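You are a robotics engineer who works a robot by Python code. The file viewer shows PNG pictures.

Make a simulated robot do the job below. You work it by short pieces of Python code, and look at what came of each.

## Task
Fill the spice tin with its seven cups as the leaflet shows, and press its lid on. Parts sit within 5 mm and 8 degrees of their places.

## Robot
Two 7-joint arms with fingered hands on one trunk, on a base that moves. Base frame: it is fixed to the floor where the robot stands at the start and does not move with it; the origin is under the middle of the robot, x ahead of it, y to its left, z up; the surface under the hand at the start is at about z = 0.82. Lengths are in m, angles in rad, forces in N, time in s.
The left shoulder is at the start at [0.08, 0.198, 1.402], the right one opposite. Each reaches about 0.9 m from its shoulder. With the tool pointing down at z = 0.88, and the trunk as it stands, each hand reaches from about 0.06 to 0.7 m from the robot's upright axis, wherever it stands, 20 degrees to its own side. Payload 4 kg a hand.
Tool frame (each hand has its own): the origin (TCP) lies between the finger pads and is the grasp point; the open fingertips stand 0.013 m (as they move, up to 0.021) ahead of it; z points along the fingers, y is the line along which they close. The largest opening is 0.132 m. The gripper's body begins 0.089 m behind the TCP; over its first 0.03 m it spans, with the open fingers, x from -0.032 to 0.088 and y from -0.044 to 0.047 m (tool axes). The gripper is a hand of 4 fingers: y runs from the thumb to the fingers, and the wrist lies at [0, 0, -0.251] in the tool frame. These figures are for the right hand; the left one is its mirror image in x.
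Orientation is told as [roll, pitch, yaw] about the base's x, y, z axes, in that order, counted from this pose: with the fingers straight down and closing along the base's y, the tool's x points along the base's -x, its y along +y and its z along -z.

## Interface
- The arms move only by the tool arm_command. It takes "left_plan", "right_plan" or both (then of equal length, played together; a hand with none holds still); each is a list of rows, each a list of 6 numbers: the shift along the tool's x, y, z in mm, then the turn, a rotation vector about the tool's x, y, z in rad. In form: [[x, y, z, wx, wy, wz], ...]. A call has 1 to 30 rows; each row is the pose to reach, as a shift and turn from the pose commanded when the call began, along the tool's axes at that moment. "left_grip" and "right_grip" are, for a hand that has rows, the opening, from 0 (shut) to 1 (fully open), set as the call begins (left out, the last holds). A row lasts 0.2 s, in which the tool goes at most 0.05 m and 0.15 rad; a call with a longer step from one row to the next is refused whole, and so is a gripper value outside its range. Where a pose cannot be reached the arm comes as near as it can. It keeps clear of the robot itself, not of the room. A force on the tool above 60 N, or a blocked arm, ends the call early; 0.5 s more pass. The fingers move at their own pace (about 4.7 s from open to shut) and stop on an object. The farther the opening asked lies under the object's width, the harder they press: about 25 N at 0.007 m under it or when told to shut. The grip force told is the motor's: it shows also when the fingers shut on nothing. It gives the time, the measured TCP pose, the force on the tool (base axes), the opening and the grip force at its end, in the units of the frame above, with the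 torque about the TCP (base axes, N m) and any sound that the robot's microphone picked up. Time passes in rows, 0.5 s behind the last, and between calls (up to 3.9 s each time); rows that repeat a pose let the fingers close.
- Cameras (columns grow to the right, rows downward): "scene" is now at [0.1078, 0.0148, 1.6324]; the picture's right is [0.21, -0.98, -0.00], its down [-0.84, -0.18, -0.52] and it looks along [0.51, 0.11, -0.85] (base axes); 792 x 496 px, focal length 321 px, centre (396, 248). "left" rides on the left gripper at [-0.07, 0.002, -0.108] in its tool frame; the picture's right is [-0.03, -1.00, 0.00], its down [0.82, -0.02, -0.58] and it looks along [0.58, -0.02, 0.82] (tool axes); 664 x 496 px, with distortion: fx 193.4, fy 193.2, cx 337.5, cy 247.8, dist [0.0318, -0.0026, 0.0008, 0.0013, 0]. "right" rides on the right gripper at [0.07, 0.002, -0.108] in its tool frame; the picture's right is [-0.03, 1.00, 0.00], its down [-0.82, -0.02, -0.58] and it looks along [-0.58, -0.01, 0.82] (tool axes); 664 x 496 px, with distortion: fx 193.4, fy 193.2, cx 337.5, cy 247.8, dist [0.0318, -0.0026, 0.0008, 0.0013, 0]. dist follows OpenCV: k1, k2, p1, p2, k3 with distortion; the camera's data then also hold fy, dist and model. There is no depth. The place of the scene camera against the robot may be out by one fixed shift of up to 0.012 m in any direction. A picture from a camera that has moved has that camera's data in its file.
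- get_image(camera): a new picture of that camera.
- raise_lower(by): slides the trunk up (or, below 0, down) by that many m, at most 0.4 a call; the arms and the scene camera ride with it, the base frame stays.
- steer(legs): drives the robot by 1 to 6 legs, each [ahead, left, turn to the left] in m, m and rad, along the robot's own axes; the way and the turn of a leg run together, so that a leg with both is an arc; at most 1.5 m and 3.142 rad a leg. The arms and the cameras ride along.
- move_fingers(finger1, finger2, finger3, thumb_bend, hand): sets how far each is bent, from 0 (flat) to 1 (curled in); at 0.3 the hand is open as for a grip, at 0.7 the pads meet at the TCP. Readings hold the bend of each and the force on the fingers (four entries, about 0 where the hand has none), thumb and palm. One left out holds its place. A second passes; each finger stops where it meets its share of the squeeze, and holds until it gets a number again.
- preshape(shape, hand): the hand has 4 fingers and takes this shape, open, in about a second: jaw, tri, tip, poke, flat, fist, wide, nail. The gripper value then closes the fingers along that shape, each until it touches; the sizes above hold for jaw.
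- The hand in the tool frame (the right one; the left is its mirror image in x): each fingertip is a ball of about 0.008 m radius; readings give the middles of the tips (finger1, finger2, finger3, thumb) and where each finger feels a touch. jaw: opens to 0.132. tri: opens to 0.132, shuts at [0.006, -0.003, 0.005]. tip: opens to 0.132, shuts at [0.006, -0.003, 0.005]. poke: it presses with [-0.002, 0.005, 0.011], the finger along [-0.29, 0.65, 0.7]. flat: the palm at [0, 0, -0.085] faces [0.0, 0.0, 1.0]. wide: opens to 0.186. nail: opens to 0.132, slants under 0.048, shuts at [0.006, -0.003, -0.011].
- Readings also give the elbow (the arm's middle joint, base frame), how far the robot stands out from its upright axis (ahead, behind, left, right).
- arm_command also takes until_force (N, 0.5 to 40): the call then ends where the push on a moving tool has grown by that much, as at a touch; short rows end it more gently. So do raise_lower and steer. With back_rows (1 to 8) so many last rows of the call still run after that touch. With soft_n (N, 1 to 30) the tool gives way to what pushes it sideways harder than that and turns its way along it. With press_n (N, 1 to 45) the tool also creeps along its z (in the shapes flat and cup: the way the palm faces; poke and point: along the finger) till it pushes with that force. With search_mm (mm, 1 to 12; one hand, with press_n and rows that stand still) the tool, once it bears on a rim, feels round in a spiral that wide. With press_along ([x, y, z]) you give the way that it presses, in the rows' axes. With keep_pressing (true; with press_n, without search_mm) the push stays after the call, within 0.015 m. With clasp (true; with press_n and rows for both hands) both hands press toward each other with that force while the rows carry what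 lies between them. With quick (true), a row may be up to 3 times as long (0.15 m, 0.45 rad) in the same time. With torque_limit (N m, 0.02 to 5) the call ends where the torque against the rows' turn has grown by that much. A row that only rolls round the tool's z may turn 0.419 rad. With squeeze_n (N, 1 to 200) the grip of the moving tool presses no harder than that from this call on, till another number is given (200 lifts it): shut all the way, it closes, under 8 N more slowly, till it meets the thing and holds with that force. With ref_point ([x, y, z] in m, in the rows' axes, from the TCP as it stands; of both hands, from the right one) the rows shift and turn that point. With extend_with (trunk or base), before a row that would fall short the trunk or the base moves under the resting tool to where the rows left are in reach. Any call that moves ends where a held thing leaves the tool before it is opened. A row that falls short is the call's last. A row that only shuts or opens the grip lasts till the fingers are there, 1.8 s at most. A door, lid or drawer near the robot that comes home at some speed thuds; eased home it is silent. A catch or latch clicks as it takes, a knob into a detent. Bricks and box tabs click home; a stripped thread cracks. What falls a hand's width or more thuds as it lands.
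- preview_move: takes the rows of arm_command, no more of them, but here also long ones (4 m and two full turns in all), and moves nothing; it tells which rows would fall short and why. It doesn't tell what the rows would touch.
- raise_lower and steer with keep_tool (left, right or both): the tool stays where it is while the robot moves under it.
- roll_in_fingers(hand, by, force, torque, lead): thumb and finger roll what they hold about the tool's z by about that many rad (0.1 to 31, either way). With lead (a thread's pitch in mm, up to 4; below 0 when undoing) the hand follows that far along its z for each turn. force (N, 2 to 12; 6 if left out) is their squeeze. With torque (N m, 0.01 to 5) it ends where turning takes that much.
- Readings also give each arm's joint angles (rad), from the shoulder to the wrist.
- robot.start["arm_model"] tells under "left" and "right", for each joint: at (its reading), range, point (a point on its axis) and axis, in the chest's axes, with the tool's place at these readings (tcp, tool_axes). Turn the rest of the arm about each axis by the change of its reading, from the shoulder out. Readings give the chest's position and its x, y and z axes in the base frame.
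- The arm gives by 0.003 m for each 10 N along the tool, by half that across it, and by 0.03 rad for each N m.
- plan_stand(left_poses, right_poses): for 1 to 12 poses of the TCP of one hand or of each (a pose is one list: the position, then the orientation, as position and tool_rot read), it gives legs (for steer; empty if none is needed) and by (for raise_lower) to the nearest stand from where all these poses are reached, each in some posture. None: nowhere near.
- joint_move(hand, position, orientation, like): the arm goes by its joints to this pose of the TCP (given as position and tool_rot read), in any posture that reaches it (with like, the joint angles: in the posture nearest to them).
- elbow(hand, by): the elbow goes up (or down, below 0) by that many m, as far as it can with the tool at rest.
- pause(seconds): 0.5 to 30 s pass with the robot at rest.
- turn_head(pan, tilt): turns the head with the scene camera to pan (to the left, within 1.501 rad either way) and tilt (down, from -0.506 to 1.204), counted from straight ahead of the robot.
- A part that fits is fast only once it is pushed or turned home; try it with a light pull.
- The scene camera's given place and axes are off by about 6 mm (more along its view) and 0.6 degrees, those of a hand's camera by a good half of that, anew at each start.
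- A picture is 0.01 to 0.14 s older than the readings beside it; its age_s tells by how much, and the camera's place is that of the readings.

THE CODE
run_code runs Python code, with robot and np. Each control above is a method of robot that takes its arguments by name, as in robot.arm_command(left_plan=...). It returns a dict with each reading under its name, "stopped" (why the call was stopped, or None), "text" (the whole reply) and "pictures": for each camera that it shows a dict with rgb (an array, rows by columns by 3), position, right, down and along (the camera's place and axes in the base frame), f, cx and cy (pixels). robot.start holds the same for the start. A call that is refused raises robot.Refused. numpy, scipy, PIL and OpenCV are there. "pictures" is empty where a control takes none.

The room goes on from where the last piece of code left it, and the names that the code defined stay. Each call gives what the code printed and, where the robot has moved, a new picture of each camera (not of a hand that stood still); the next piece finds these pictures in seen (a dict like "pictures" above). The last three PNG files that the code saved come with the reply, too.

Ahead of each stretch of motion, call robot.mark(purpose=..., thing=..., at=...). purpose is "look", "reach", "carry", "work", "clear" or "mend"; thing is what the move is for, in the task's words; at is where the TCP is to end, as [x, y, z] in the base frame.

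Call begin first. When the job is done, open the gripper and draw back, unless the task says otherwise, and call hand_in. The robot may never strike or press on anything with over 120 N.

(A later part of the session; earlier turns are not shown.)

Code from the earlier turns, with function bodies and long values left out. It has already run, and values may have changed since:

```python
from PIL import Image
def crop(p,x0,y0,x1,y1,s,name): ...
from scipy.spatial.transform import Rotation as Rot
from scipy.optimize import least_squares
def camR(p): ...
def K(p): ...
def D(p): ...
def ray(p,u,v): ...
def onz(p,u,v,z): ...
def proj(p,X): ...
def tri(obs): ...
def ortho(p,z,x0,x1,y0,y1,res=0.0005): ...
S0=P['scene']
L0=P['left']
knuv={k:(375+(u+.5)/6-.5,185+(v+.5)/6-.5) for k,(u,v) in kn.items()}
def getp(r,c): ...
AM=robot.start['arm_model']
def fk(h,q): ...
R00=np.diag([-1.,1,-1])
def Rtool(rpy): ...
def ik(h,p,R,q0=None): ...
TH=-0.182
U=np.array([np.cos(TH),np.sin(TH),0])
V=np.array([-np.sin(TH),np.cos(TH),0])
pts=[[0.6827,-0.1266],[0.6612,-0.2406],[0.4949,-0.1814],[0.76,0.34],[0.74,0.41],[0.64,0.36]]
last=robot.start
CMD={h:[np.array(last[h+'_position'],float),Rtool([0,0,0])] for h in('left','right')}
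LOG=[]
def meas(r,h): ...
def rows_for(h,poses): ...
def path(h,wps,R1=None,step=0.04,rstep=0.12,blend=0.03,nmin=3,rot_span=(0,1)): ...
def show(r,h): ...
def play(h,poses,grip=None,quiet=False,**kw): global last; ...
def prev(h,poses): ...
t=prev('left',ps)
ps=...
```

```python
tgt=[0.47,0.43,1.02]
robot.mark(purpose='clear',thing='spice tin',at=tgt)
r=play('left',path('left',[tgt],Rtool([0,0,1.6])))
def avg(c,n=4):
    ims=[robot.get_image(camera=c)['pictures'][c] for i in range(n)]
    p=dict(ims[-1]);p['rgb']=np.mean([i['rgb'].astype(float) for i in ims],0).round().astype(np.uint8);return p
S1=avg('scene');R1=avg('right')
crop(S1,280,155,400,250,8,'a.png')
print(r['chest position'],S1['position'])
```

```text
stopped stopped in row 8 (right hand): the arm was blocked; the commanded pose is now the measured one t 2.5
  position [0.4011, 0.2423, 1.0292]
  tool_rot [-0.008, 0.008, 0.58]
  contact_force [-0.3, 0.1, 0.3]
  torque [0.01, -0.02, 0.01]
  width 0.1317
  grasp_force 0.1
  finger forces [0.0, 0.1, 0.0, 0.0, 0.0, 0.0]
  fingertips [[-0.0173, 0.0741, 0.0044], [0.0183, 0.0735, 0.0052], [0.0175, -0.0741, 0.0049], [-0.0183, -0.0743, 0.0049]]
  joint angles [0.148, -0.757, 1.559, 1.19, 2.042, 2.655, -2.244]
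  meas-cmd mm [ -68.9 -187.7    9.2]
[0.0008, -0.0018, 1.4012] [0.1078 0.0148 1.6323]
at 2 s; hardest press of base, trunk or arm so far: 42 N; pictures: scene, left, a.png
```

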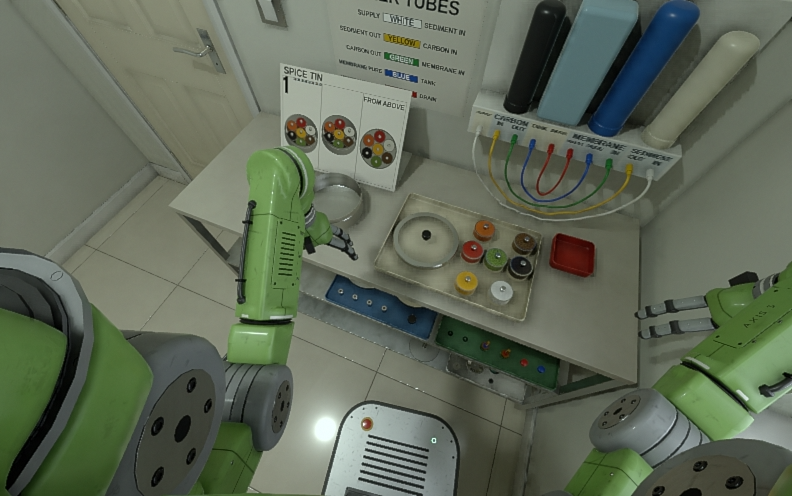

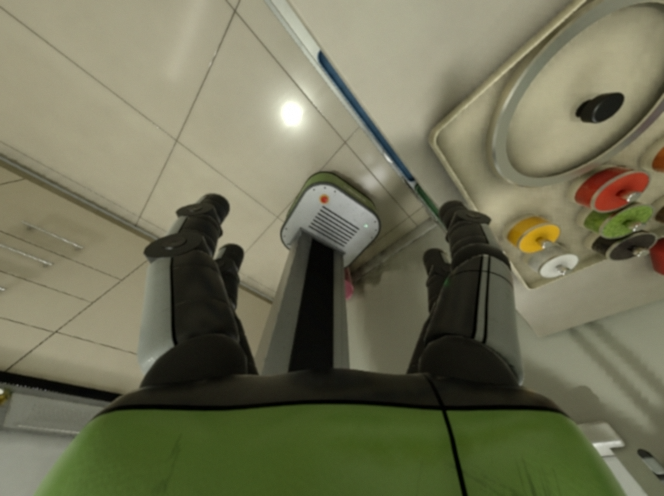

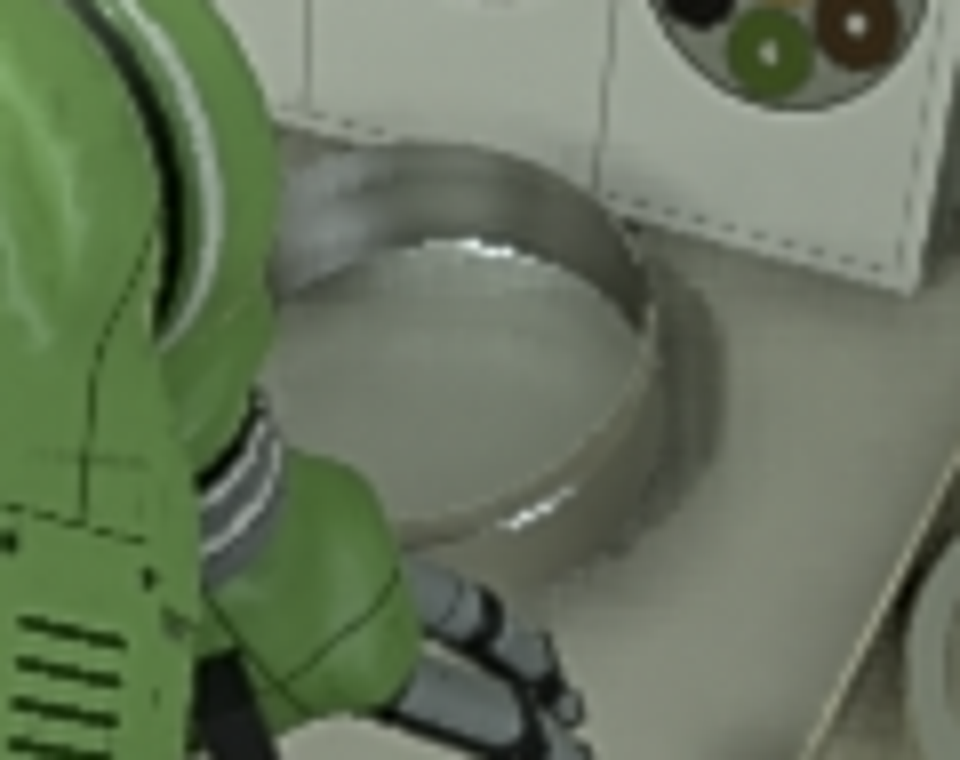

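```python
print(r['text'])
L1=avg('left')
Image.fromarray(R1['rgb']).save('a.png')
for h in('left','right'):
    print(h,[p.round(3) for p in fk(h,r[h+'_joint angles'])[2]])
```

```text
clock: 2.5
left_position: [0.4011, 0.2423, 1.0292]
left_tool_rot: [-0.008, 0.008, 0.58]
left_contact_force: [-0.3, 0.1, 0.3]
left_torque: [0.01, -0.02, 0.01]
left_width: 0.1317
left_grasp_force: 0.1
left_shape: jaw
left_bend: [0.3, 0.3, 0.3, 0.3]
left_finger forces: [0.0, 0.1, 0.0, 0.0, 0.0, 0.0]
left_fingertips: [[-0.0173, 0.0741, 0.0044], [0.0183, 0.0735, 0.0052], [0.0175, -0.0741, 0.0049], [-0.0183, -0.0743, 0.0049]]
left_joint angles: [0.148, -0.757, 1.559, 1.19, 2.042, 2.655, -2.244]
left_elbow: [0.1104, 0.2037, 1.1899]
right_position: [0.379, -0.4598, 1.0698]
right_tool_rot: [0.003, 0.001, -0.001]
right_contact_force: [-0.2, 0.1, -0.5]
right_torque: [0.0, 0.01, -0.04]
right_width: 0.1317
right_grasp_force: 0.1
right_shape: jaw
right_bend: [0.3, 0.3, 0.3, 0.3]
right_finger forces: [0.0, 0.0, 0.0, 0.0, 0.0, 0.1]
right_fingertips: [[0.0182, 0.074, 0.0046], [-0.0189, 0.074, 0.0047], [-0.0187, -0.0745, 0.0053], [0.0179, -0.0746, 0.0052]]
right_joint angles: [0.721, -0.354, 1.515, 0.899, 1.845, 2.862, -0.447]
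right_elbow: [0.166, -0.2696, 1.2109]
left joints allow a turn about the tool's z of: [0.175, -5.411]
the left upper arm leant on something, up to 47 N
trunk travel left (down, up): [-0.811, 0.029]
robot x, y, heading: [0.0021, -0.0036, 0.0]
stands out: [0.485, 0.275, 0.326, 0.543]
chest position: [0.0008, -0.0018, 1.4012]
chest axes: [[1.0, 0.0, -0.0012], [0.0, 1.0, 0.0007], [0.0012, -0.0007, 1.0]]
head pan, tilt: [0.208, 1.023]
hardest press of base, trunk or arm so far: 42 N
stops so far: 1
stopped in row 8 (right hand): the arm was blocked; the commanded pose is now the measured one
left [array([0.078, 0.198, 0.1  ]), array([0.078, 0.198, 0.   ]), array([-0.036,  0.181, -0.122]), array([ 0.109,  0.203, -0.213]), array([ 0.211,  0.218, -0.206]), array([ 0.399,  0.246, -0.121]), array([ 0.398,  0.245, -0.191])]
right [array([ 0.078, -0.196,  0.1  ]), array([ 0.078, -0.197,  0.   ]), array([ 0.035, -0.158, -0.157]), array([ 0.161, -0.269, -0.191]), array([ 0.239, -0.338, -0.177]), array([ 0.376, -0.458, -0.079]), array([ 0.376, -0.458, -0.149])]
at 2 s; hardest press of base, trunk or arm so far: 42 N; pictures: a.png
```

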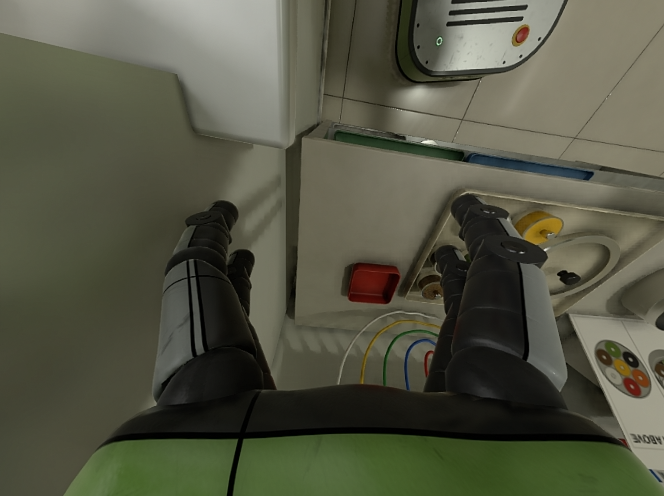

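```python
for h in('left','right'): CMD[h]=list(meas(r,h))
print('column foot',onz(L0,334,229,.254),onz(L0,388,229,.254))
def first(t): return t.split('\n')[0][:230]
for z in(0.87,0.97):
  for ang in (0.3,0.6):
    for rad in(0.36,0.31,0.26):
        p=[0.08+rad*np.cos(ang),-0.2-rad*np.sin(ang),z]
        ps=path('right',[p],Rtool([0,0,0]))
        print(z,ang,rad,len(ps),first(prev('right',ps)))
ch=np.array(r['chest position'])
ps=path('left',[[0.56,0.235,1.025],[0.47,0.45,1.02]],Rtool([0,0,1.6]),blend=0.07,rot_span=(0.15,1))
q=r['left_joint angles']
for p,R in ps:
    q,e,er=ik('left',p-ch,R,q);print(p.round(3),q.round(2),fk('left',q)[2][2].round(3))
print(prev('left',ps))
```

```text
column foot [-0.0723  0.1424  0.254 ] [-0.0655 -0.1406  0.254 ]
0.87 0.3 0.36 10 every row is in reach
0.87 0.3 0.31 10 every row is in reach
0.87 0.3 0.26 10 every row is in reach
0.87 0.6 0.36 9 every row is in reach
0.87 0.6 0.31 9 every row is in reach
0.87 0.6 0.26 10 every row is in reach
0.97 0.3 0.36 8 every row is in reach
0.97 0.3 0.31 8 every row is in reach
0.97 0.3 0.26 9 every row is in reach
0.97 0.6 0.36 6 every row is in reach
0.97 0.6 0.31 6 every row is in reach
0.97 0.6 0.26 8 every row is in reach
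[0.406 0.242 1.029] [ 0.15 -0.72  1.55  1.16  2.04  2.65 -2.24] [-0.031  0.182 -0.126]
[0.422 0.241 1.029] [ 0.14 -0.64  1.53  1.1   2.05  2.65 -2.23] [-0.021  0.185 -0.135]
[0.447 0.24  1.028] [ 0.13 -0.51  1.47  1.02  2.06  2.64 -2.21] [-0.002  0.188 -0.147]
[0.478 0.239 1.027] [ 0.11 -0.34  1.37  0.95  2.06  2.63 -2.1 ] [ 0.023  0.192 -0.158]
[0.508 0.24  1.026] [ 0.11 -0.17  1.26  0.89  2.07  2.62 -1.97] [ 0.05   0.195 -0.165]
[0.528 0.262 1.025] [ 0.15 -0.05  1.16  0.86  2.09  2.59 -1.88] [ 0.07   0.197 -0.168]
[0.528 0.292 1.024] [ 0.21 -0.02  1.13  0.85  2.1   2.58 -1.83] [ 0.076  0.198 -0.168]
[0.521 0.322 1.023] [ 0.28 -0.01  1.11  0.86  2.09  2.59 -1.79] [ 0.077  0.198 -0.168]
[0.511 0.351 1.022] [ 0.35 -0.01  1.11  0.87  2.09  2.59 -1.75] [ 0.077  0.198 -0.168]
[0.5   0.379 1.022] [ 0.41 -0.01  1.1   0.88  2.08  2.6  -1.71] [ 0.077  0.198 -0.168]
[0.488 0.408 1.021] [ 0.48 -0.    1.08  0.89  2.08  2.6  -1.67] [ 0.078  0.198 -0.168]
[0.478 0.431 1.02 ] [ 0.53  0.02  1.06  0.89  2.08  2.59 -1.64] [ 0.081  0.2   -0.168]
[0.472 0.445 1.02 ] [ 0.56  0.03  1.05  0.89  2.08  2.59 -1.61] [ 0.083  0.201 -0.168]
[0.47 0.45 1.02] [ 0.58  0.03  1.04  0.89  2.08  2.59 -1.6 ] [ 0.083  0.201 -0.168]
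every row is in reach
left fingertips at the last pose, as now bent (base frame): [[0.393, 0.467, 1.015], [0.394, 0.431, 1.015], [0.542, 0.436, 1.015], [0.541, 0.472, 1.015]]
at 2 s; hardest press of base, trunk or arm so far: 42 N; pictures: scene
```

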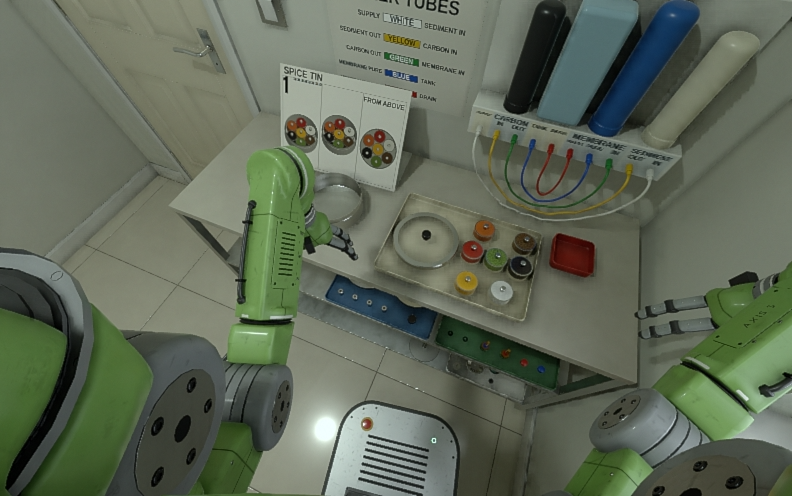

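```python
robot.mark(purpose='mend',thing='left arm clear of the spice tin',at=[0.47,0.45,1.02])
r=play('left',ps)
print([l for l in r['text'].split('\n') if not l.startswith(('left_','right_'))])
S2=avg('scene');L2=avg('left')
crop(S2,280,155,400,250,8,'a.png')
```

```text
stopped None t 5.7
  position [0.4676, 0.452, 1.0199]
  tool_rot [0.0, -0.004, 1.602]
  contact_force [0.0, -0.1, -0.9]
  torque [-0.01, 0.0, 0.0]
  width 0.1317
  grasp_force 0.1
  finger forces [0.0, 0.0, 0.0, 0.1, 0.0, 0.0]
  fingertips [[-0.0173, 0.0741, 0.0044], [0.0183, 0.0735, 0.0052], [0.0175, -0.0741, 0.0049], [-0.0183, -0.0743, 0.0049]]
  joint angles [0.579, -0.005, 1.112, 0.85, 2.112, 2.555, -1.578]
  meas-cmd mm [-2.4  2.  -0.1]
['clock: 5.7', "left joints allow a turn about the tool's z of: [1.571, -4.712]", 'the left upper arm leant on something, up to 36 N', 'trunk travel left (down, up): [-0.811, 0.029]', 'robot x, y, heading: [0.0021, -0.0036, 0.0]', 'stands out: [0.552, 0.275, 0.546, 0.542]', 'chest position: [0.0027, -0.0002, 1.4028]', 'chest axes: [[1.0, 0.0, -0.0018], [0.0, 1.0, 0.0], [0.0018, 0.0, 1.0]]', 'head pan, tilt: [0.208, 1.023]', 'hardest press of base, trunk or arm so far: 42 N', 'stops so far: 1']
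at 6 s; hardest press of base, trunk or arm so far: 42 N; pictures: scene, left, a.png
```

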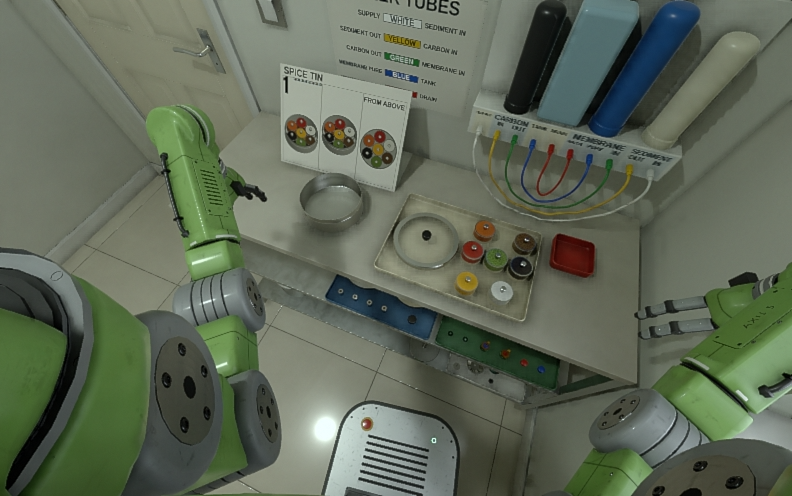

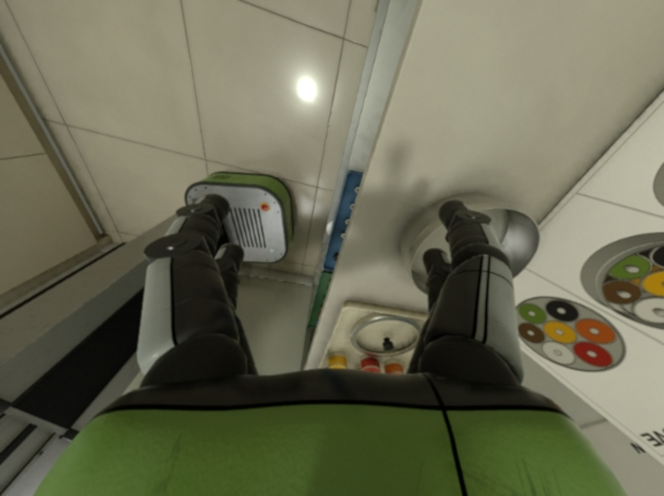

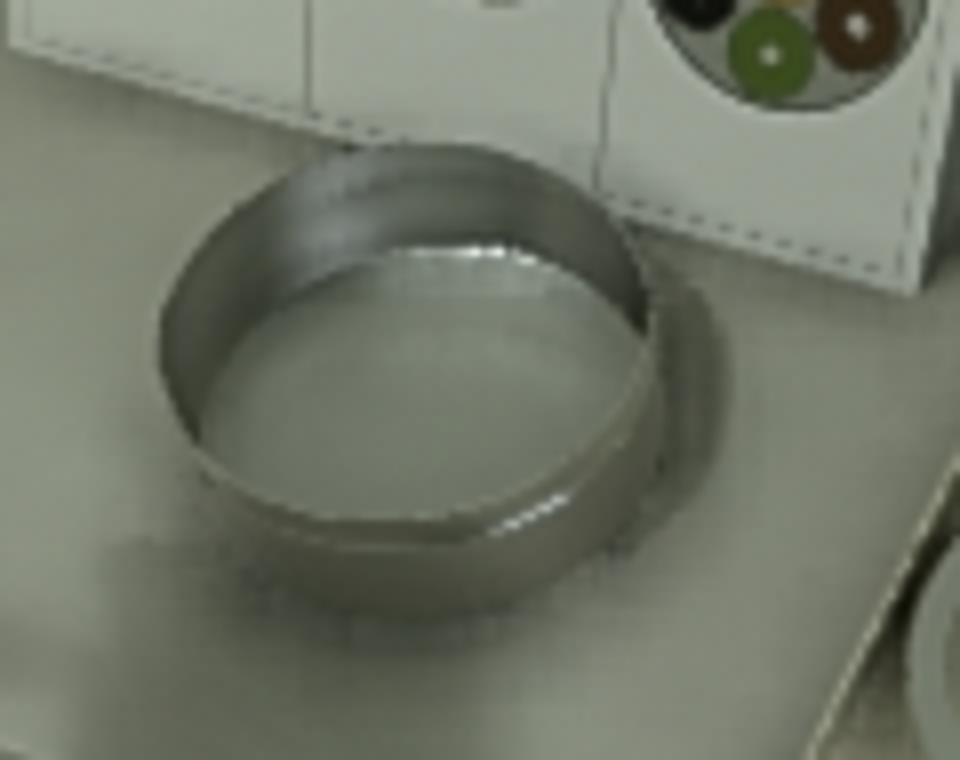

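```python
def circ(c,r_,z,n=120):
    a=np.linspace(0,2*np.pi,n);return np.stack([c[0]+r_*np.cos(a),c[1]+r_*np.sin(a),np.full(n,z)],1)
def fitc(Pn):
    Pn=np.array(Pn)[:,:2];s=least_squares(lambda x:np.linalg.norm(Pn-x[:2],axis=1)-x[2],np.r_[Pn.mean(0),.05]);return s.x,np.abs(s.fun).max()
def uncrop(pts,x0,y0,s): return (np.array(pts,float)+.5)/s-.5+[x0,y0]
rim=uncrop([(159,350),(185,265),(250,196),(340,152),(430,143),(530,160),(605,208),(650,290),(640,385),(560,478),(450,520),(340,521),(240,492),(185,435)],280,155,8)
for z in(0.87,0.88,0.89): print(z,fitc([onz(S2,*p,z) for p in rim]))
bot=uncrop([(200,435),(225,360),(290,295),(380,253),(470,243),(570,268),(635,325),(660,460),(600,555),(500,608),(400,618),(290,585)],280,155,8)
print(fitc([onz(S2,*p,0.823) for p in bot]))
crop(L2,380,170,664,400,4,'a.png')
pts=[[0.5025,-0.091],[0.6827,-0.1266],[0.6612,-0.2406],[0.4949,-0.1814],[0.74,0.33],[0.72,0.39],[0.62,0.35],[0.625,0.037]]
for h,u,v,hd,dz in [('right',.10,.38,TH,-.08),('right',.11,.40,TH,-.05),('right',.09,.37,TH,-.12)]:
    c=U*u+V*v+[0,0,1.4013+dz];Rc=Rot.from_euler('z',hd).as_matrix();print(h,c)
    for x,y in pts:
        for z in(0.87,0.96):
            q,e,er=ik(h,Rc.T@(np.array([x,y,z])-c),Rc.T@Rtool([0,0,TH]));print((x,y,z),q.round(2),round(e,4),round(er,3))
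```

```text
0.87 (array([0.7085, 0.3492, 0.096 ]), np.float64(0.0022900398979369546))
0.88 (array([0.7006, 0.3449, 0.0947]), np.float64(0.0022600262691516854))
0.89 (array([0.6927, 0.3405, 0.0935]), np.float64(0.0022300126395902453))
(array([0.6992, 0.3431, 0.0943]), np.float64(0.0022692661119519397))
right [0.1671 0.3556 1.3213]
(0.5025, -0.091, 0.87) [ 0.5  -0.35  1.05  1.19  2.21  2.43  0.14] 0.0 0.0
(0.5025, -0.091, 0.96) [ 0.5  -0.4   1.36  1.1   1.84  2.86 -0.23] 0.0 0.0
(0.6827, -0.1266, 0.87) [0.34 0.47 0.59 0.63 2.43 2.08 0.52] 0.0 0.0
(0.6827, -0.1266, 0.96) [0.34 0.48 0.72 0.7  2.2  2.44 0.29] 0.0 0.0
(0.6612, -0.2406, 0.87) [0.53 0.85 0.24 0.44 2.55 1.87 0.45] 0.0 0.0
(0.6612, -0.2406, 0.96) [0.53 0.79 0.46 0.52 2.36 2.21 0.26] 0.0 0.0
(0.4949, -0.1814, 0.87) [ 0.67 -0.12  0.99  0.97  2.28  2.33  0.04] 0.0 0.0
(0.4949, -0.1814, 0.96) [ 0.67 -0.12  1.21  0.93  1.96  2.73 -0.28] 0.0 0.0
(0.74, 0.33, 0.87) [-0.51  0.57  0.47  0.63  2.45  2.05  1.39] 0.0 0.0
(0.74, 0.33, 0.96) [-0.51  0.58  0.57  0.74  2.21  2.44  1.15] 0.0 0.0
(0.72, 0.39, 0.87) [-0.62  0.6   0.44  0.62  2.46  2.04  1.51] 0.0 0.0
(0.72, 0.39, 0.96) [-0.62  0.61  0.55  0.73  2.22  2.42  1.27] 0.0 0.0
(0.62, 0.35, 0.87) [-0.64  0.05  0.77  1.05  2.24  2.38  1.31] 0.0 0.0
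(0.62, 0.35, 0.96) [-0.64  0.05  0.98  1.02  1.85  2.86  0.91] 0.0 0.0
(0.625, 0.037, 0.87) [ 0.08 -0.11  0.91  1.06  2.24  2.39  0.59] 0.0 0.0
(0.625, 0.037, 0.96) [ 0.08 -0.11  1.14  1.03  1.85  2.86  0.2 ] 0.0 0.0
right [0.1806 0.3735 1.3513]
(0.5025, -0.091, 0.87) [ 0.56 -0.35  1.01  1.14  2.32  2.28  0.18] 0.0 0.0
(0.5025, -0.091, 0.96) [ 0.56 -0.37  1.21  1.17  1.97  2.73 -0.16] 0.0 0.0
(0.6827, -0.1266, 0.87) [0.38 0.48 0.53 0.6  2.5  1.97 0.54] 0.0 0.0
(0.6827, -0.1266, 0.96) [0.38 0.45 0.7  0.69 2.28 2.33 0.33] 0.0 0.0
(0.6612, -0.2406, 0.87) [0.56 0.98 0.06 0.38 2.62 1.7  0.49] 0.0 0.0
(0.6612, -0.2406, 0.96) [0.56 0.81 0.4  0.49 2.43 2.09 0.29] 0.0 0.0
(0.4949, -0.1814, 0.87) [ 0.72 -0.09  0.93  0.91  2.37  2.19  0.08] 0.0 0.0
(0.4949, -0.1814, 0.96) [ 0.72 -0.09  1.11  0.95  2.09  2.58 -0.2 ] 0.0 0.0
(0.74, 0.33, 0.87) [-0.49  0.48  0.5   0.65  2.48  2.    1.4 ] 0.0 0.0
(0.74, 0.33, 0.96) [-0.49  0.47  0.62  0.78  2.24  2.38  1.16] 0.0 0.0
(0.72, 0.39, 0.87) [-0.61  0.49  0.48  0.65  2.49  1.99  1.52] 0.0 0.0
(0.72, 0.39, 0.96) [-0.61  0.48  0.6   0.78  2.25  2.38  1.28] 0.0 0.0
(0.62, 0.35, 0.87) [-0.62 -0.04  0.79  1.06  2.32  2.27  1.36] 0.0 0.0
(0.62, 0.35, 0.96) [-0.62  0.01  0.83  1.21  1.85  2.86  0.89] 0.0 0.0
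(0.625, 0.037, 0.87) [ 0.13 -0.14  0.9   1.04  2.33  2.26  0.63] 0.0 0.0
(0.625, 0.037, 0.96) [ 0.13 -0.12  1.01  1.14  1.94  2.76  0.24] 0.0 0.0
right [0.1555 0.3476 1.2813]
(0.5025, -0.091, 0.87) [ 0.47 -0.33  1.12  1.2   2.04  2.64  0.01] 0.0 0.0
(0.5025, -0.091, 0.96) [ 0.47 -0.45  1.63  0.88  1.84  2.86 -0.19] 0.0 0.0
(0.6827, -0.1266, 0.87) [0.32 0.5  0.62 0.65 2.35 2.22 0.46] 0.0 0.0
(0.6827, -0.1266, 0.96) [0.32 0.55 0.74 0.69 2.08 2.59 0.19] 0.0 0.0
(0.6612, -0.2406, 0.87) [0.5  0.84 0.33 0.47 2.48 2.01 0.4 ] 0.0 0.0
(0.6612, -0.2406, 0.96) [0.5  0.84 0.48 0.52 2.28 2.34 0.2 ] 0.0 0.0
(0.4949, -0.1814, 0.87) [ 0.64 -0.11  1.06  0.98  2.15  2.51 -0.06] 0.0 0.0
(0.4949, -0.1814, 0.96) [ 0.64 -0.11  1.38  0.79  1.84  2.86 -0.37] 0.0 0.0
(0.74, 0.33, 0.87) [-0.52  0.65  0.46  0.62  2.39  2.16  1.34] 0.0 0.0
(0.74, 0.33, 0.96) [-0.52  0.7   0.53  0.72  2.12  2.55  1.07] 0.0 0.0
(0.72, 0.39, 0.87) [-0.63  0.68  0.43  0.61  2.4   2.14  1.46] 0.0 0.0
(0.72, 0.39, 0.96) [-0.63  0.73  0.5   0.71  2.14  2.53  1.19] 0.0 0.0
(0.62, 0.35, 0.87) [-0.64  0.14  0.75  1.08  2.1   2.58  1.17] 0.0 0.0
(0.62, 0.35, 0.96) [-0.64  0.09  1.18  0.79  1.85  2.86  0.92] 0.0 0.0
(0.625, 0.037, 0.87) [ 0.05 -0.05  0.93  1.08  2.08  2.59  0.46] 0.0 0.0
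(0.625, 0.037, 0.96) [ 0.05 -0.1   1.37  0.79  1.85  2.86  0.22] 0.0 0.0
at 6 s; hardest press of base, trunk or arm so far: 42 N; pictures: a.png
```

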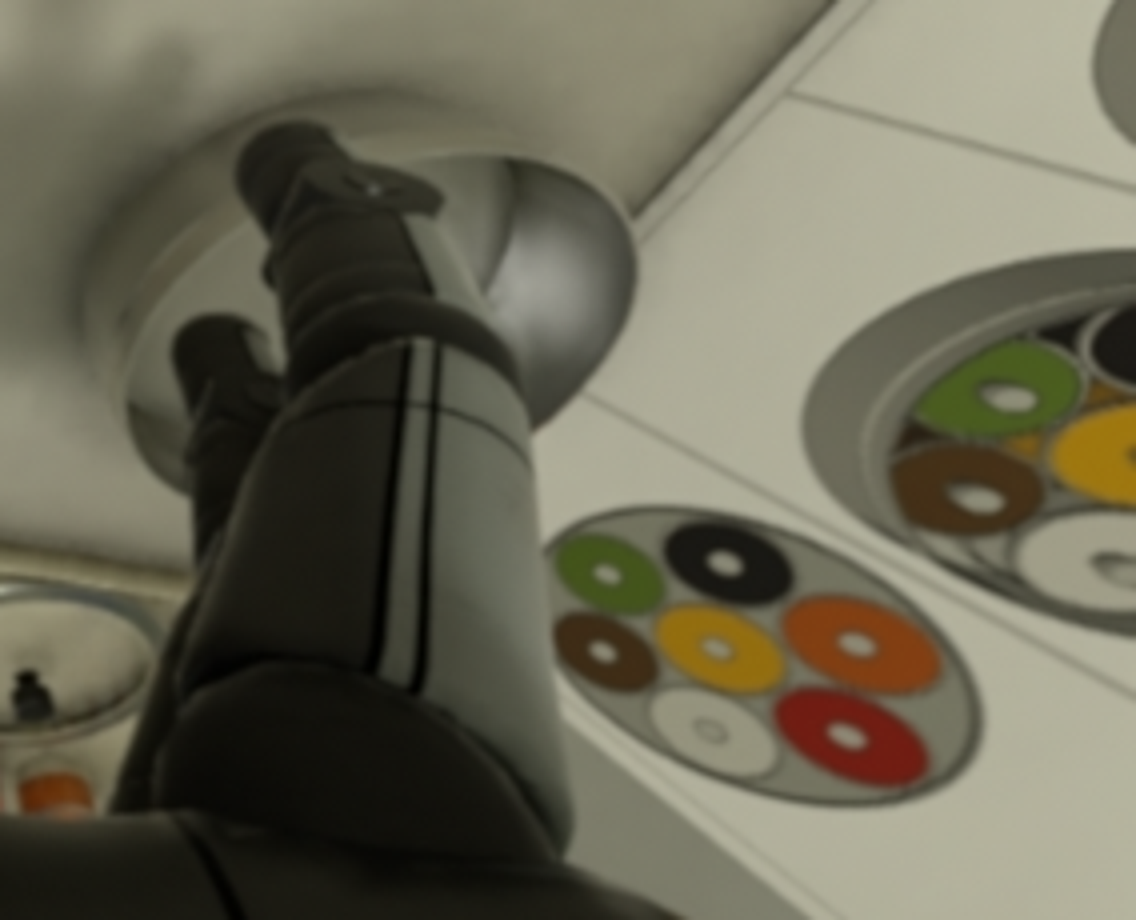

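```python
c=U*0.11+V*0.385-np.array([0.002,-0.004,0])
leg=Rot.from_euler('z',-TH/2).as_matrix()@c
print(c,leg)
at=c+Rot.from_euler('z',TH).as_matrix()@np.array([0.379,-0.46,1.07])
robot.mark(purpose='reach',thing='cups',at=[float(a) for a in at])
r=robot.steer(legs=[[float(leg[0]),float(leg[1]),TH]]);last=r
print(r['text'])
S3=avg('scene');L3=avg('left');R3=avg('right')
```

```text
[0.1759 0.3627 0.    ] [0.1422 0.3772 0.    ]
clock: 8.8
left_position: [0.7168, 0.7273, 1.0177]
left_tool_rot: [0.006, -0.002, 1.421]
left_contact_force: [-0.5, 0.7, 0.7]
left_torque: [-0.02, -0.04, -0.03]
left_width: 0.1317
left_grasp_force: 0.0
left_shape: jaw
left_bend: [0.3, 0.3, 0.3, 0.3]
left_finger forces: [0.1, 0.0, 0.1, 0.0, 0.0, 0.0]
left_fingertips: [[-0.0173, 0.0741, 0.0044], [0.0183, 0.0735, 0.0052], [0.0175, -0.0741, 0.0049], [-0.0183, -0.0743, 0.0049]]
left_joint angles: [0.579, -0.003, 1.11, 0.848, 2.112, 2.553, -1.576]
left_elbow: [0.4409, 0.607, 1.1907]
right_position: [0.4678, -0.1525, 1.0701]
right_tool_rot: [-0.001, 0.004, -0.178]
right_contact_force: [-0.4, 0.4, 0.4]
right_torque: [-0.02, -0.01, 0.01]
right_width: 0.1317
right_grasp_force: 0.0
right_shape: jaw
right_bend: [0.3, 0.3, 0.3, 0.3]
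right_finger forces: [0.0, 0.1, 0.0, 0.0, 0.0, 0.0]
right_fingertips: [[0.0182, 0.074, 0.0046], [-0.0189, 0.074, 0.0047], [-0.0187, -0.0745, 0.0053], [0.0179, -0.0746, 0.0052]]
right_joint angles: [0.721, -0.356, 1.513, 0.902, 1.847, 2.861, -0.445]
right_elbow: [0.2866, 0.0672, 1.2102]
trunk travel left (down, up): [-0.812, 0.028]
robot x, y, heading: [0.1749, 0.3668, -0.177]
stands out: [0.553, 0.275, 0.547, 0.541]
chest position: [0.1783, 0.3657, 1.4021]
chest axes: [[0.9842, -0.1768, -0.0024], [0.1768, 0.9842, -0.001], [0.0025, 0.0006, 1.0]]
head pan, tilt: [0.208, 1.023]
hardest press of base, trunk or arm so far: 42 N
stops so far: 1
at 9 s; hardest press of base, trunk or arm so far: 42 N; pictures: scene, right, left
```

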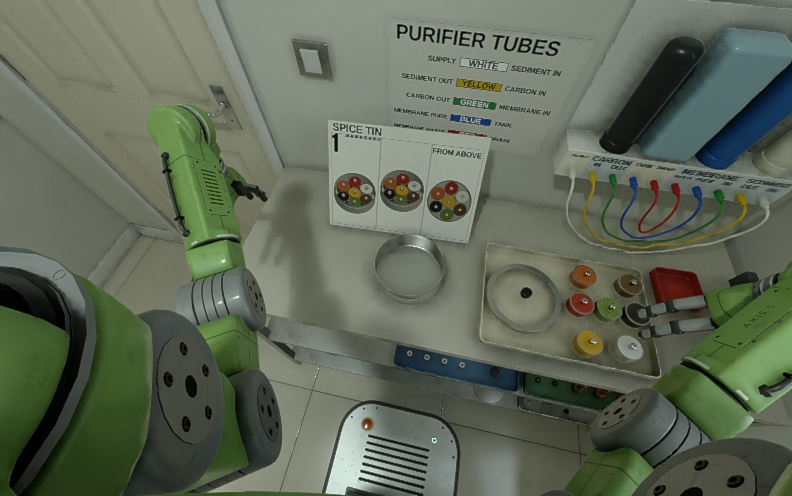

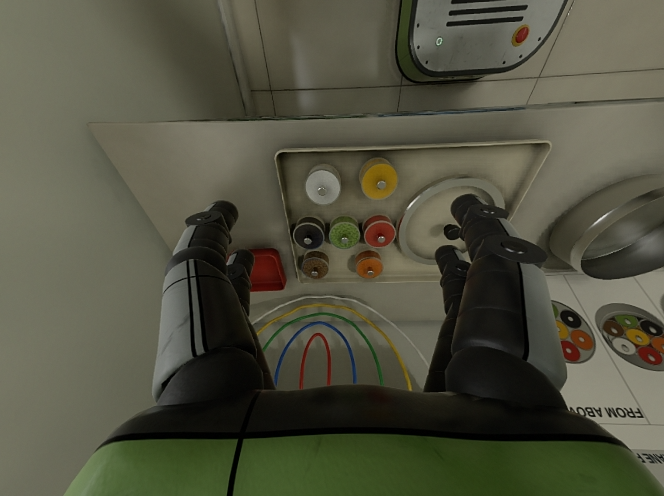

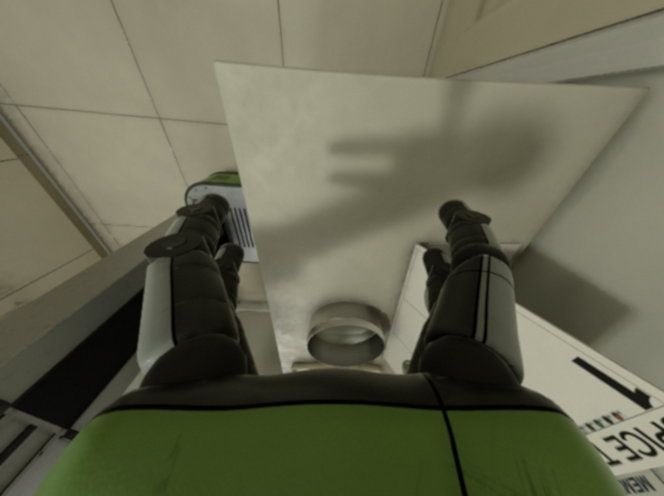

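```python
for h in('left','right'): CMD[h]=list(meas(r,h))
crop(R3,285,150,410,290,8,'a.png')
crop(S3,320,110,500,320,6,'b.png')
crop(S3,475,240,675,385,7,'c.png')
for p in ([0.6612,-0.2406,0.868],[0.72,0.405,0.868],[0.76,0.33,0.868]):
    print(first(prev('right',path('right',[p],Rtool([0,0,TH])))))
```

```text
right hand would fall short: row 10, 11 (row 10: the arm is stretched; short by 0.005 m and 0.0 rad; the last pose is in reach with the trunk moved by -0.05 m; with extend_with the robot looks for a place from which the rows are i
every row is in reach
every row is in reach
at 9 s; hardest press of base, trunk or arm so far: 42 N; pictures: scene, a.png, b.png, c.png
```

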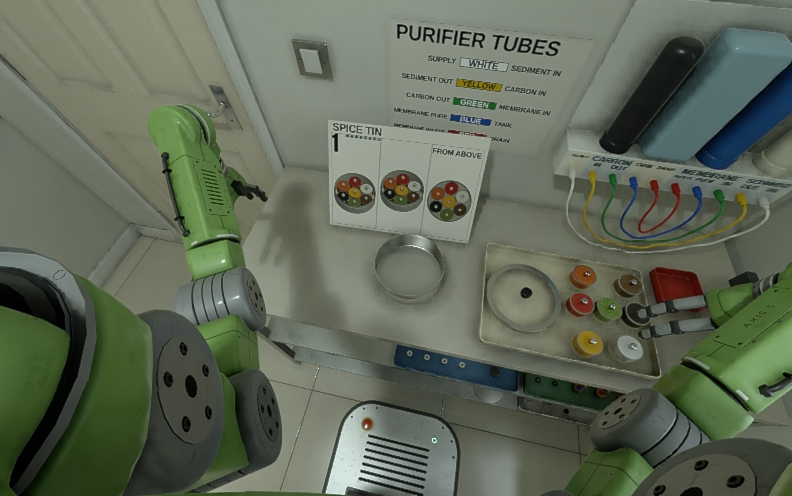

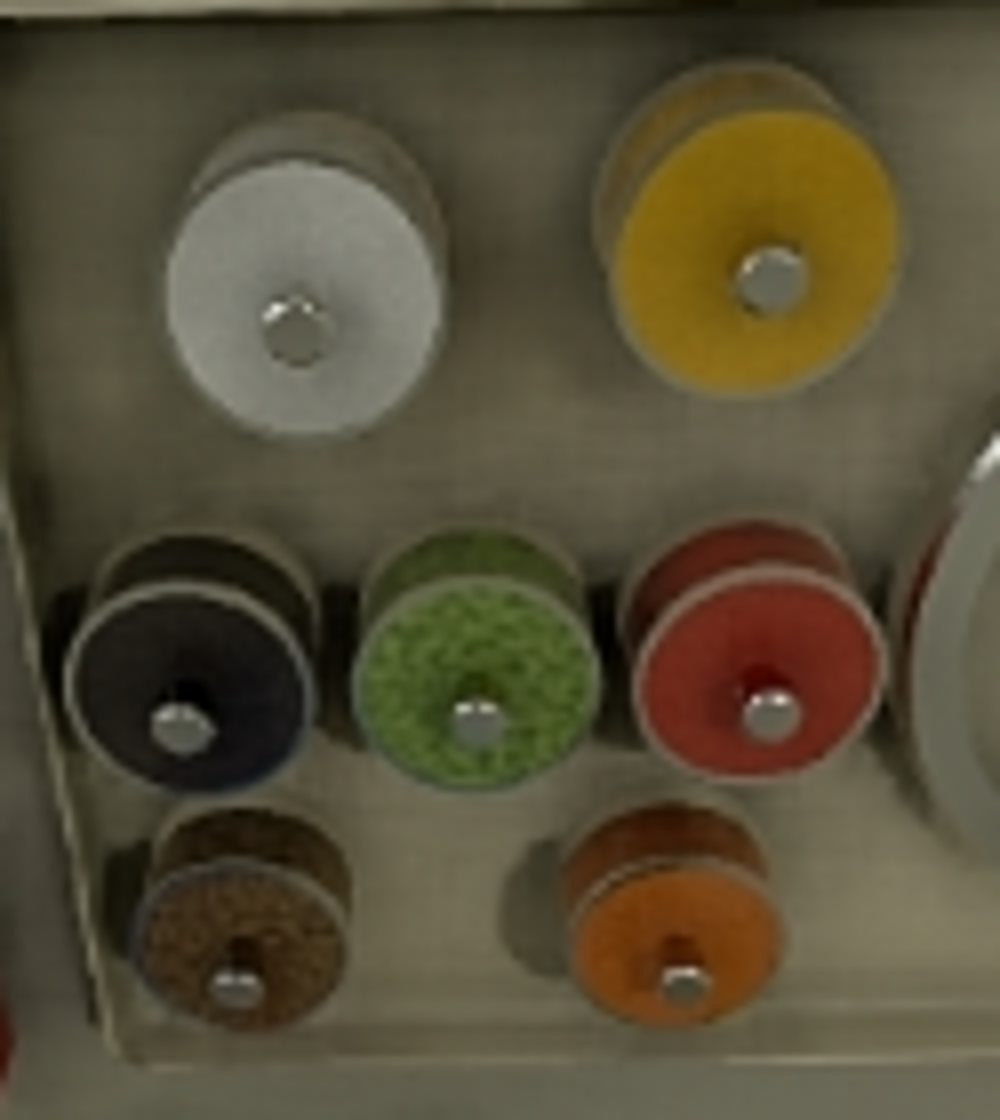

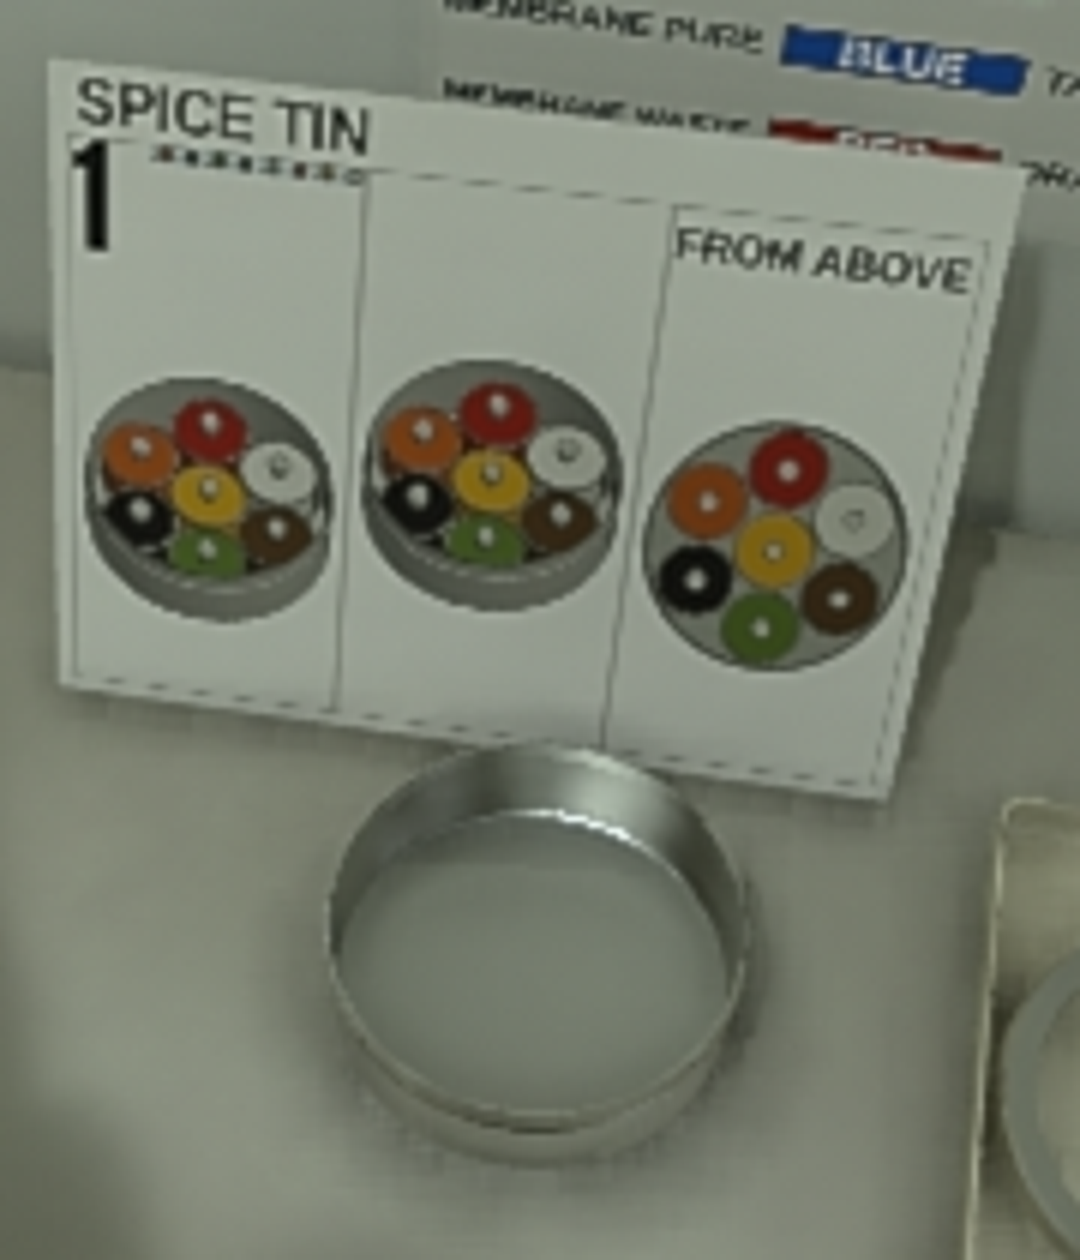

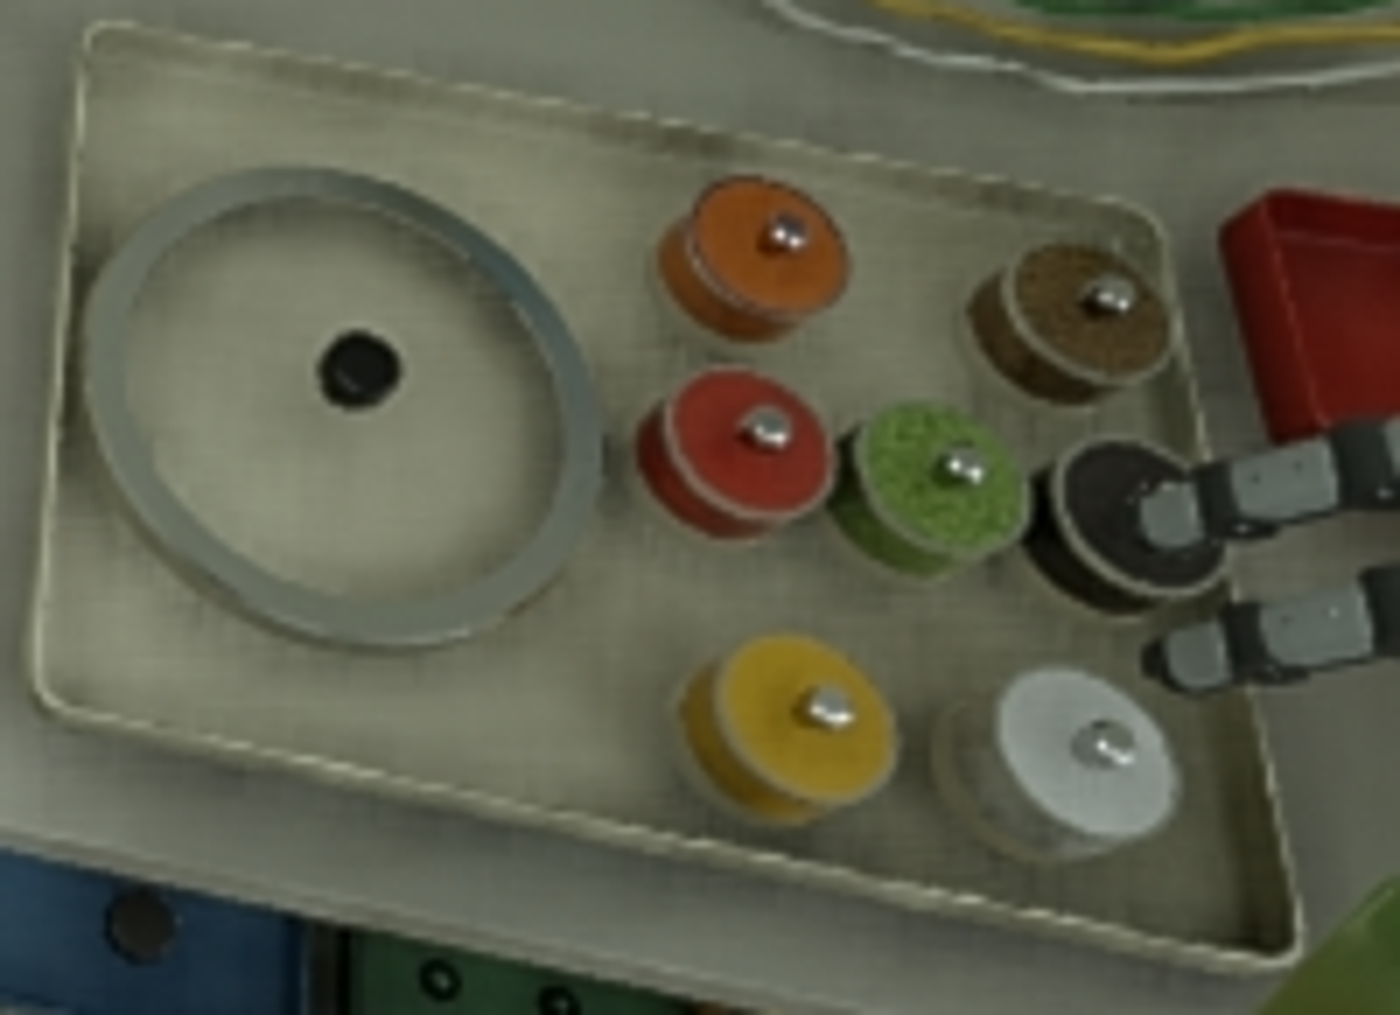

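```python
kR3={k:uncrop(v,285,150,8) for k,v in dict(white=(297,330),yellow=(772,279),black=(182,728),green=(477,723),red=(772,715),brown=(237,987),orange=(685,984)).items()}
kS3={k:uncrop(v,475,240,7) for k,v in dict(white=(1111,742),yellow=(831,707),green=(965,464),red=(769,428),brown=(1113,294),orange=(787,233)).items()}
for k in kR3:
    obs=[(S0,*knuv[k]),(R3,*kR3[k])]+([(S3,*kS3[k])] if k in kS3 else [])
    X,e=tri(obs);print(k,X,np.array(e)*1000,onz(R3,*kR3[k],0.876))
ytop=uncrop([(607,270),(630,190),(690,128),(770,105),(850,130),(893,185),(903,240),(880,320),(820,378),(745,398),(670,378),(622,325)],285,150,8)
for z in(0.85,0.856,0.862): print('top',z,fitc([onz(R3,*p,z) for p in ytop]))
ybot=uncrop([(592,220),(605,160),(650,95),(735,60),(800,72),(845,110)],285,150,8)
print('bot',fitc([onz(R3,*p,0.823) for p in ybot]))
gtop=uncrop([(353,690),(385,612),(475,575),(565,607),(600,685),(565,760),(477,794),(390,765)],285,150,8)
for z in(0.85,0.856,0.862): print('gtop',z,fitc([onz(R3,*p,z) for p in gtop]))
print('knob',fitc([onz(R3,*p,0.876) for p in uncrop([(735,282),(772,244),(809,276),(770,315)],285,150,8)]))
rim3=uncrop([(326,925),(345,850),(420,775),(540,742),(650,773),(725,850),(746,930),(720,1020),(640,1090),(535,1114),(430,1090),(350,1015)],320,110,6)
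for z in(0.87,0.88,0.89): print(z,fitc([onz(S3,*p,z) for p in rim3]))
a,b=[onz(S3,*p,0.822) for p in uncrop([(60,686),(886,800)],320,110,6)];print('leaflet',a,b,np.degrees(np.arctan2(*(a-b)[:2])))
a,b=onz(R3,88,122.5,0.82),onz(R3,660,99,0.82);print('table',a,b,np.degrees(np.arctan2(*(a-b)[:2])))
a,b=onz(R3,280,149,0.835),onz(R3,545,141,0.835);print('tray',a,b,np.degrees(np.arctan2(*(a-b)[:2])))
crop(L1,480,150,664,300,7,'a.png')
crop(L1,540,60,664,150,8,'b.png')
crop(S3,325,118,390,155,16,'c.png')
```

```text
white [ 0.4948 -0.1829  0.8787] [1.4308 1.5212 0.1089] [ 0.4947 -0.1845  0.876 ]
yellow [ 0.503  -0.092   0.8803] [0.8944 0.9057 0.4962] [ 0.5037 -0.0919  0.876 ]
black [ 0.5475 -0.2153  0.9318] [1.3194 1.3194] [ 0.5806 -0.2341  0.876 ]
green [ 0.5917 -0.1651  0.8789] [1.3659 1.1048 0.2942] [ 0.593  -0.1664  0.876 ]
red [ 0.603  -0.0991  0.8795] [0.9469 0.8083 0.2748] [ 0.6045 -0.0991  0.876 ]
brown [ 0.6608 -0.2419  0.8785] [1.5245 1.1943 0.4322] [ 0.6619 -0.2435  0.876 ]
orange [ 0.6819 -0.1274  0.8795] [1.1737 0.8172 0.4045] [ 0.6843 -0.1277  0.876 ]
top 0.85 (array([ 0.508 , -0.0911,  0.0302]), np.float64(0.0006997488799028277))
top 0.856 (array([ 0.506 , -0.092 ,  0.0297]), np.float64(0.0006869836222065072))
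top 0.862 (array([ 0.504 , -0.0928,  0.0291]), np.float64(0.0006742183644346499))
bot (array([ 0.5044, -0.0921,  0.03  ]), np.float64(0.0002266352235857083))
gtop 0.85 (array([ 0.6   , -0.1672,  0.0314]), np.float64(0.0006832940168379729))
gtop 0.856 (array([ 0.5963, -0.1667,  0.0308]), np.float64(0.000670828937640356))
gtop 0.862 (array([ 0.5926, -0.1661,  0.0302]), np.float64(0.0006583638583770798))
knob (array([ 0.5038, -0.0919,  0.007 ]), np.float64(0.00011903598379519199))
0.87 (array([0.7035, 0.3396, 0.0948]), np.float64(0.0013901437688715462))
0.88 (array([0.698 , 0.3399, 0.0936]), np.float64(0.0013719219350478012))
0.89 (array([0.6925, 0.3402, 0.0924]), np.float64(0.0013537001005840404))
leaflet [0.859  0.5848 0.822 ] [0.8019 0.1646 0.822 ] 7.729798744591451
table [ 0.3435 -0.5136  0.82  ] [0.4861 0.3027 0.82  ] -170.08945173243313
tray [ 0.4296 -0.239   0.835 ] [0.5043 0.1603 0.835 ] -169.4013556576962
at 9 s; hardest press of base, trunk or arm so far: 42 N; pictures: a.png, b.png, c.png
```

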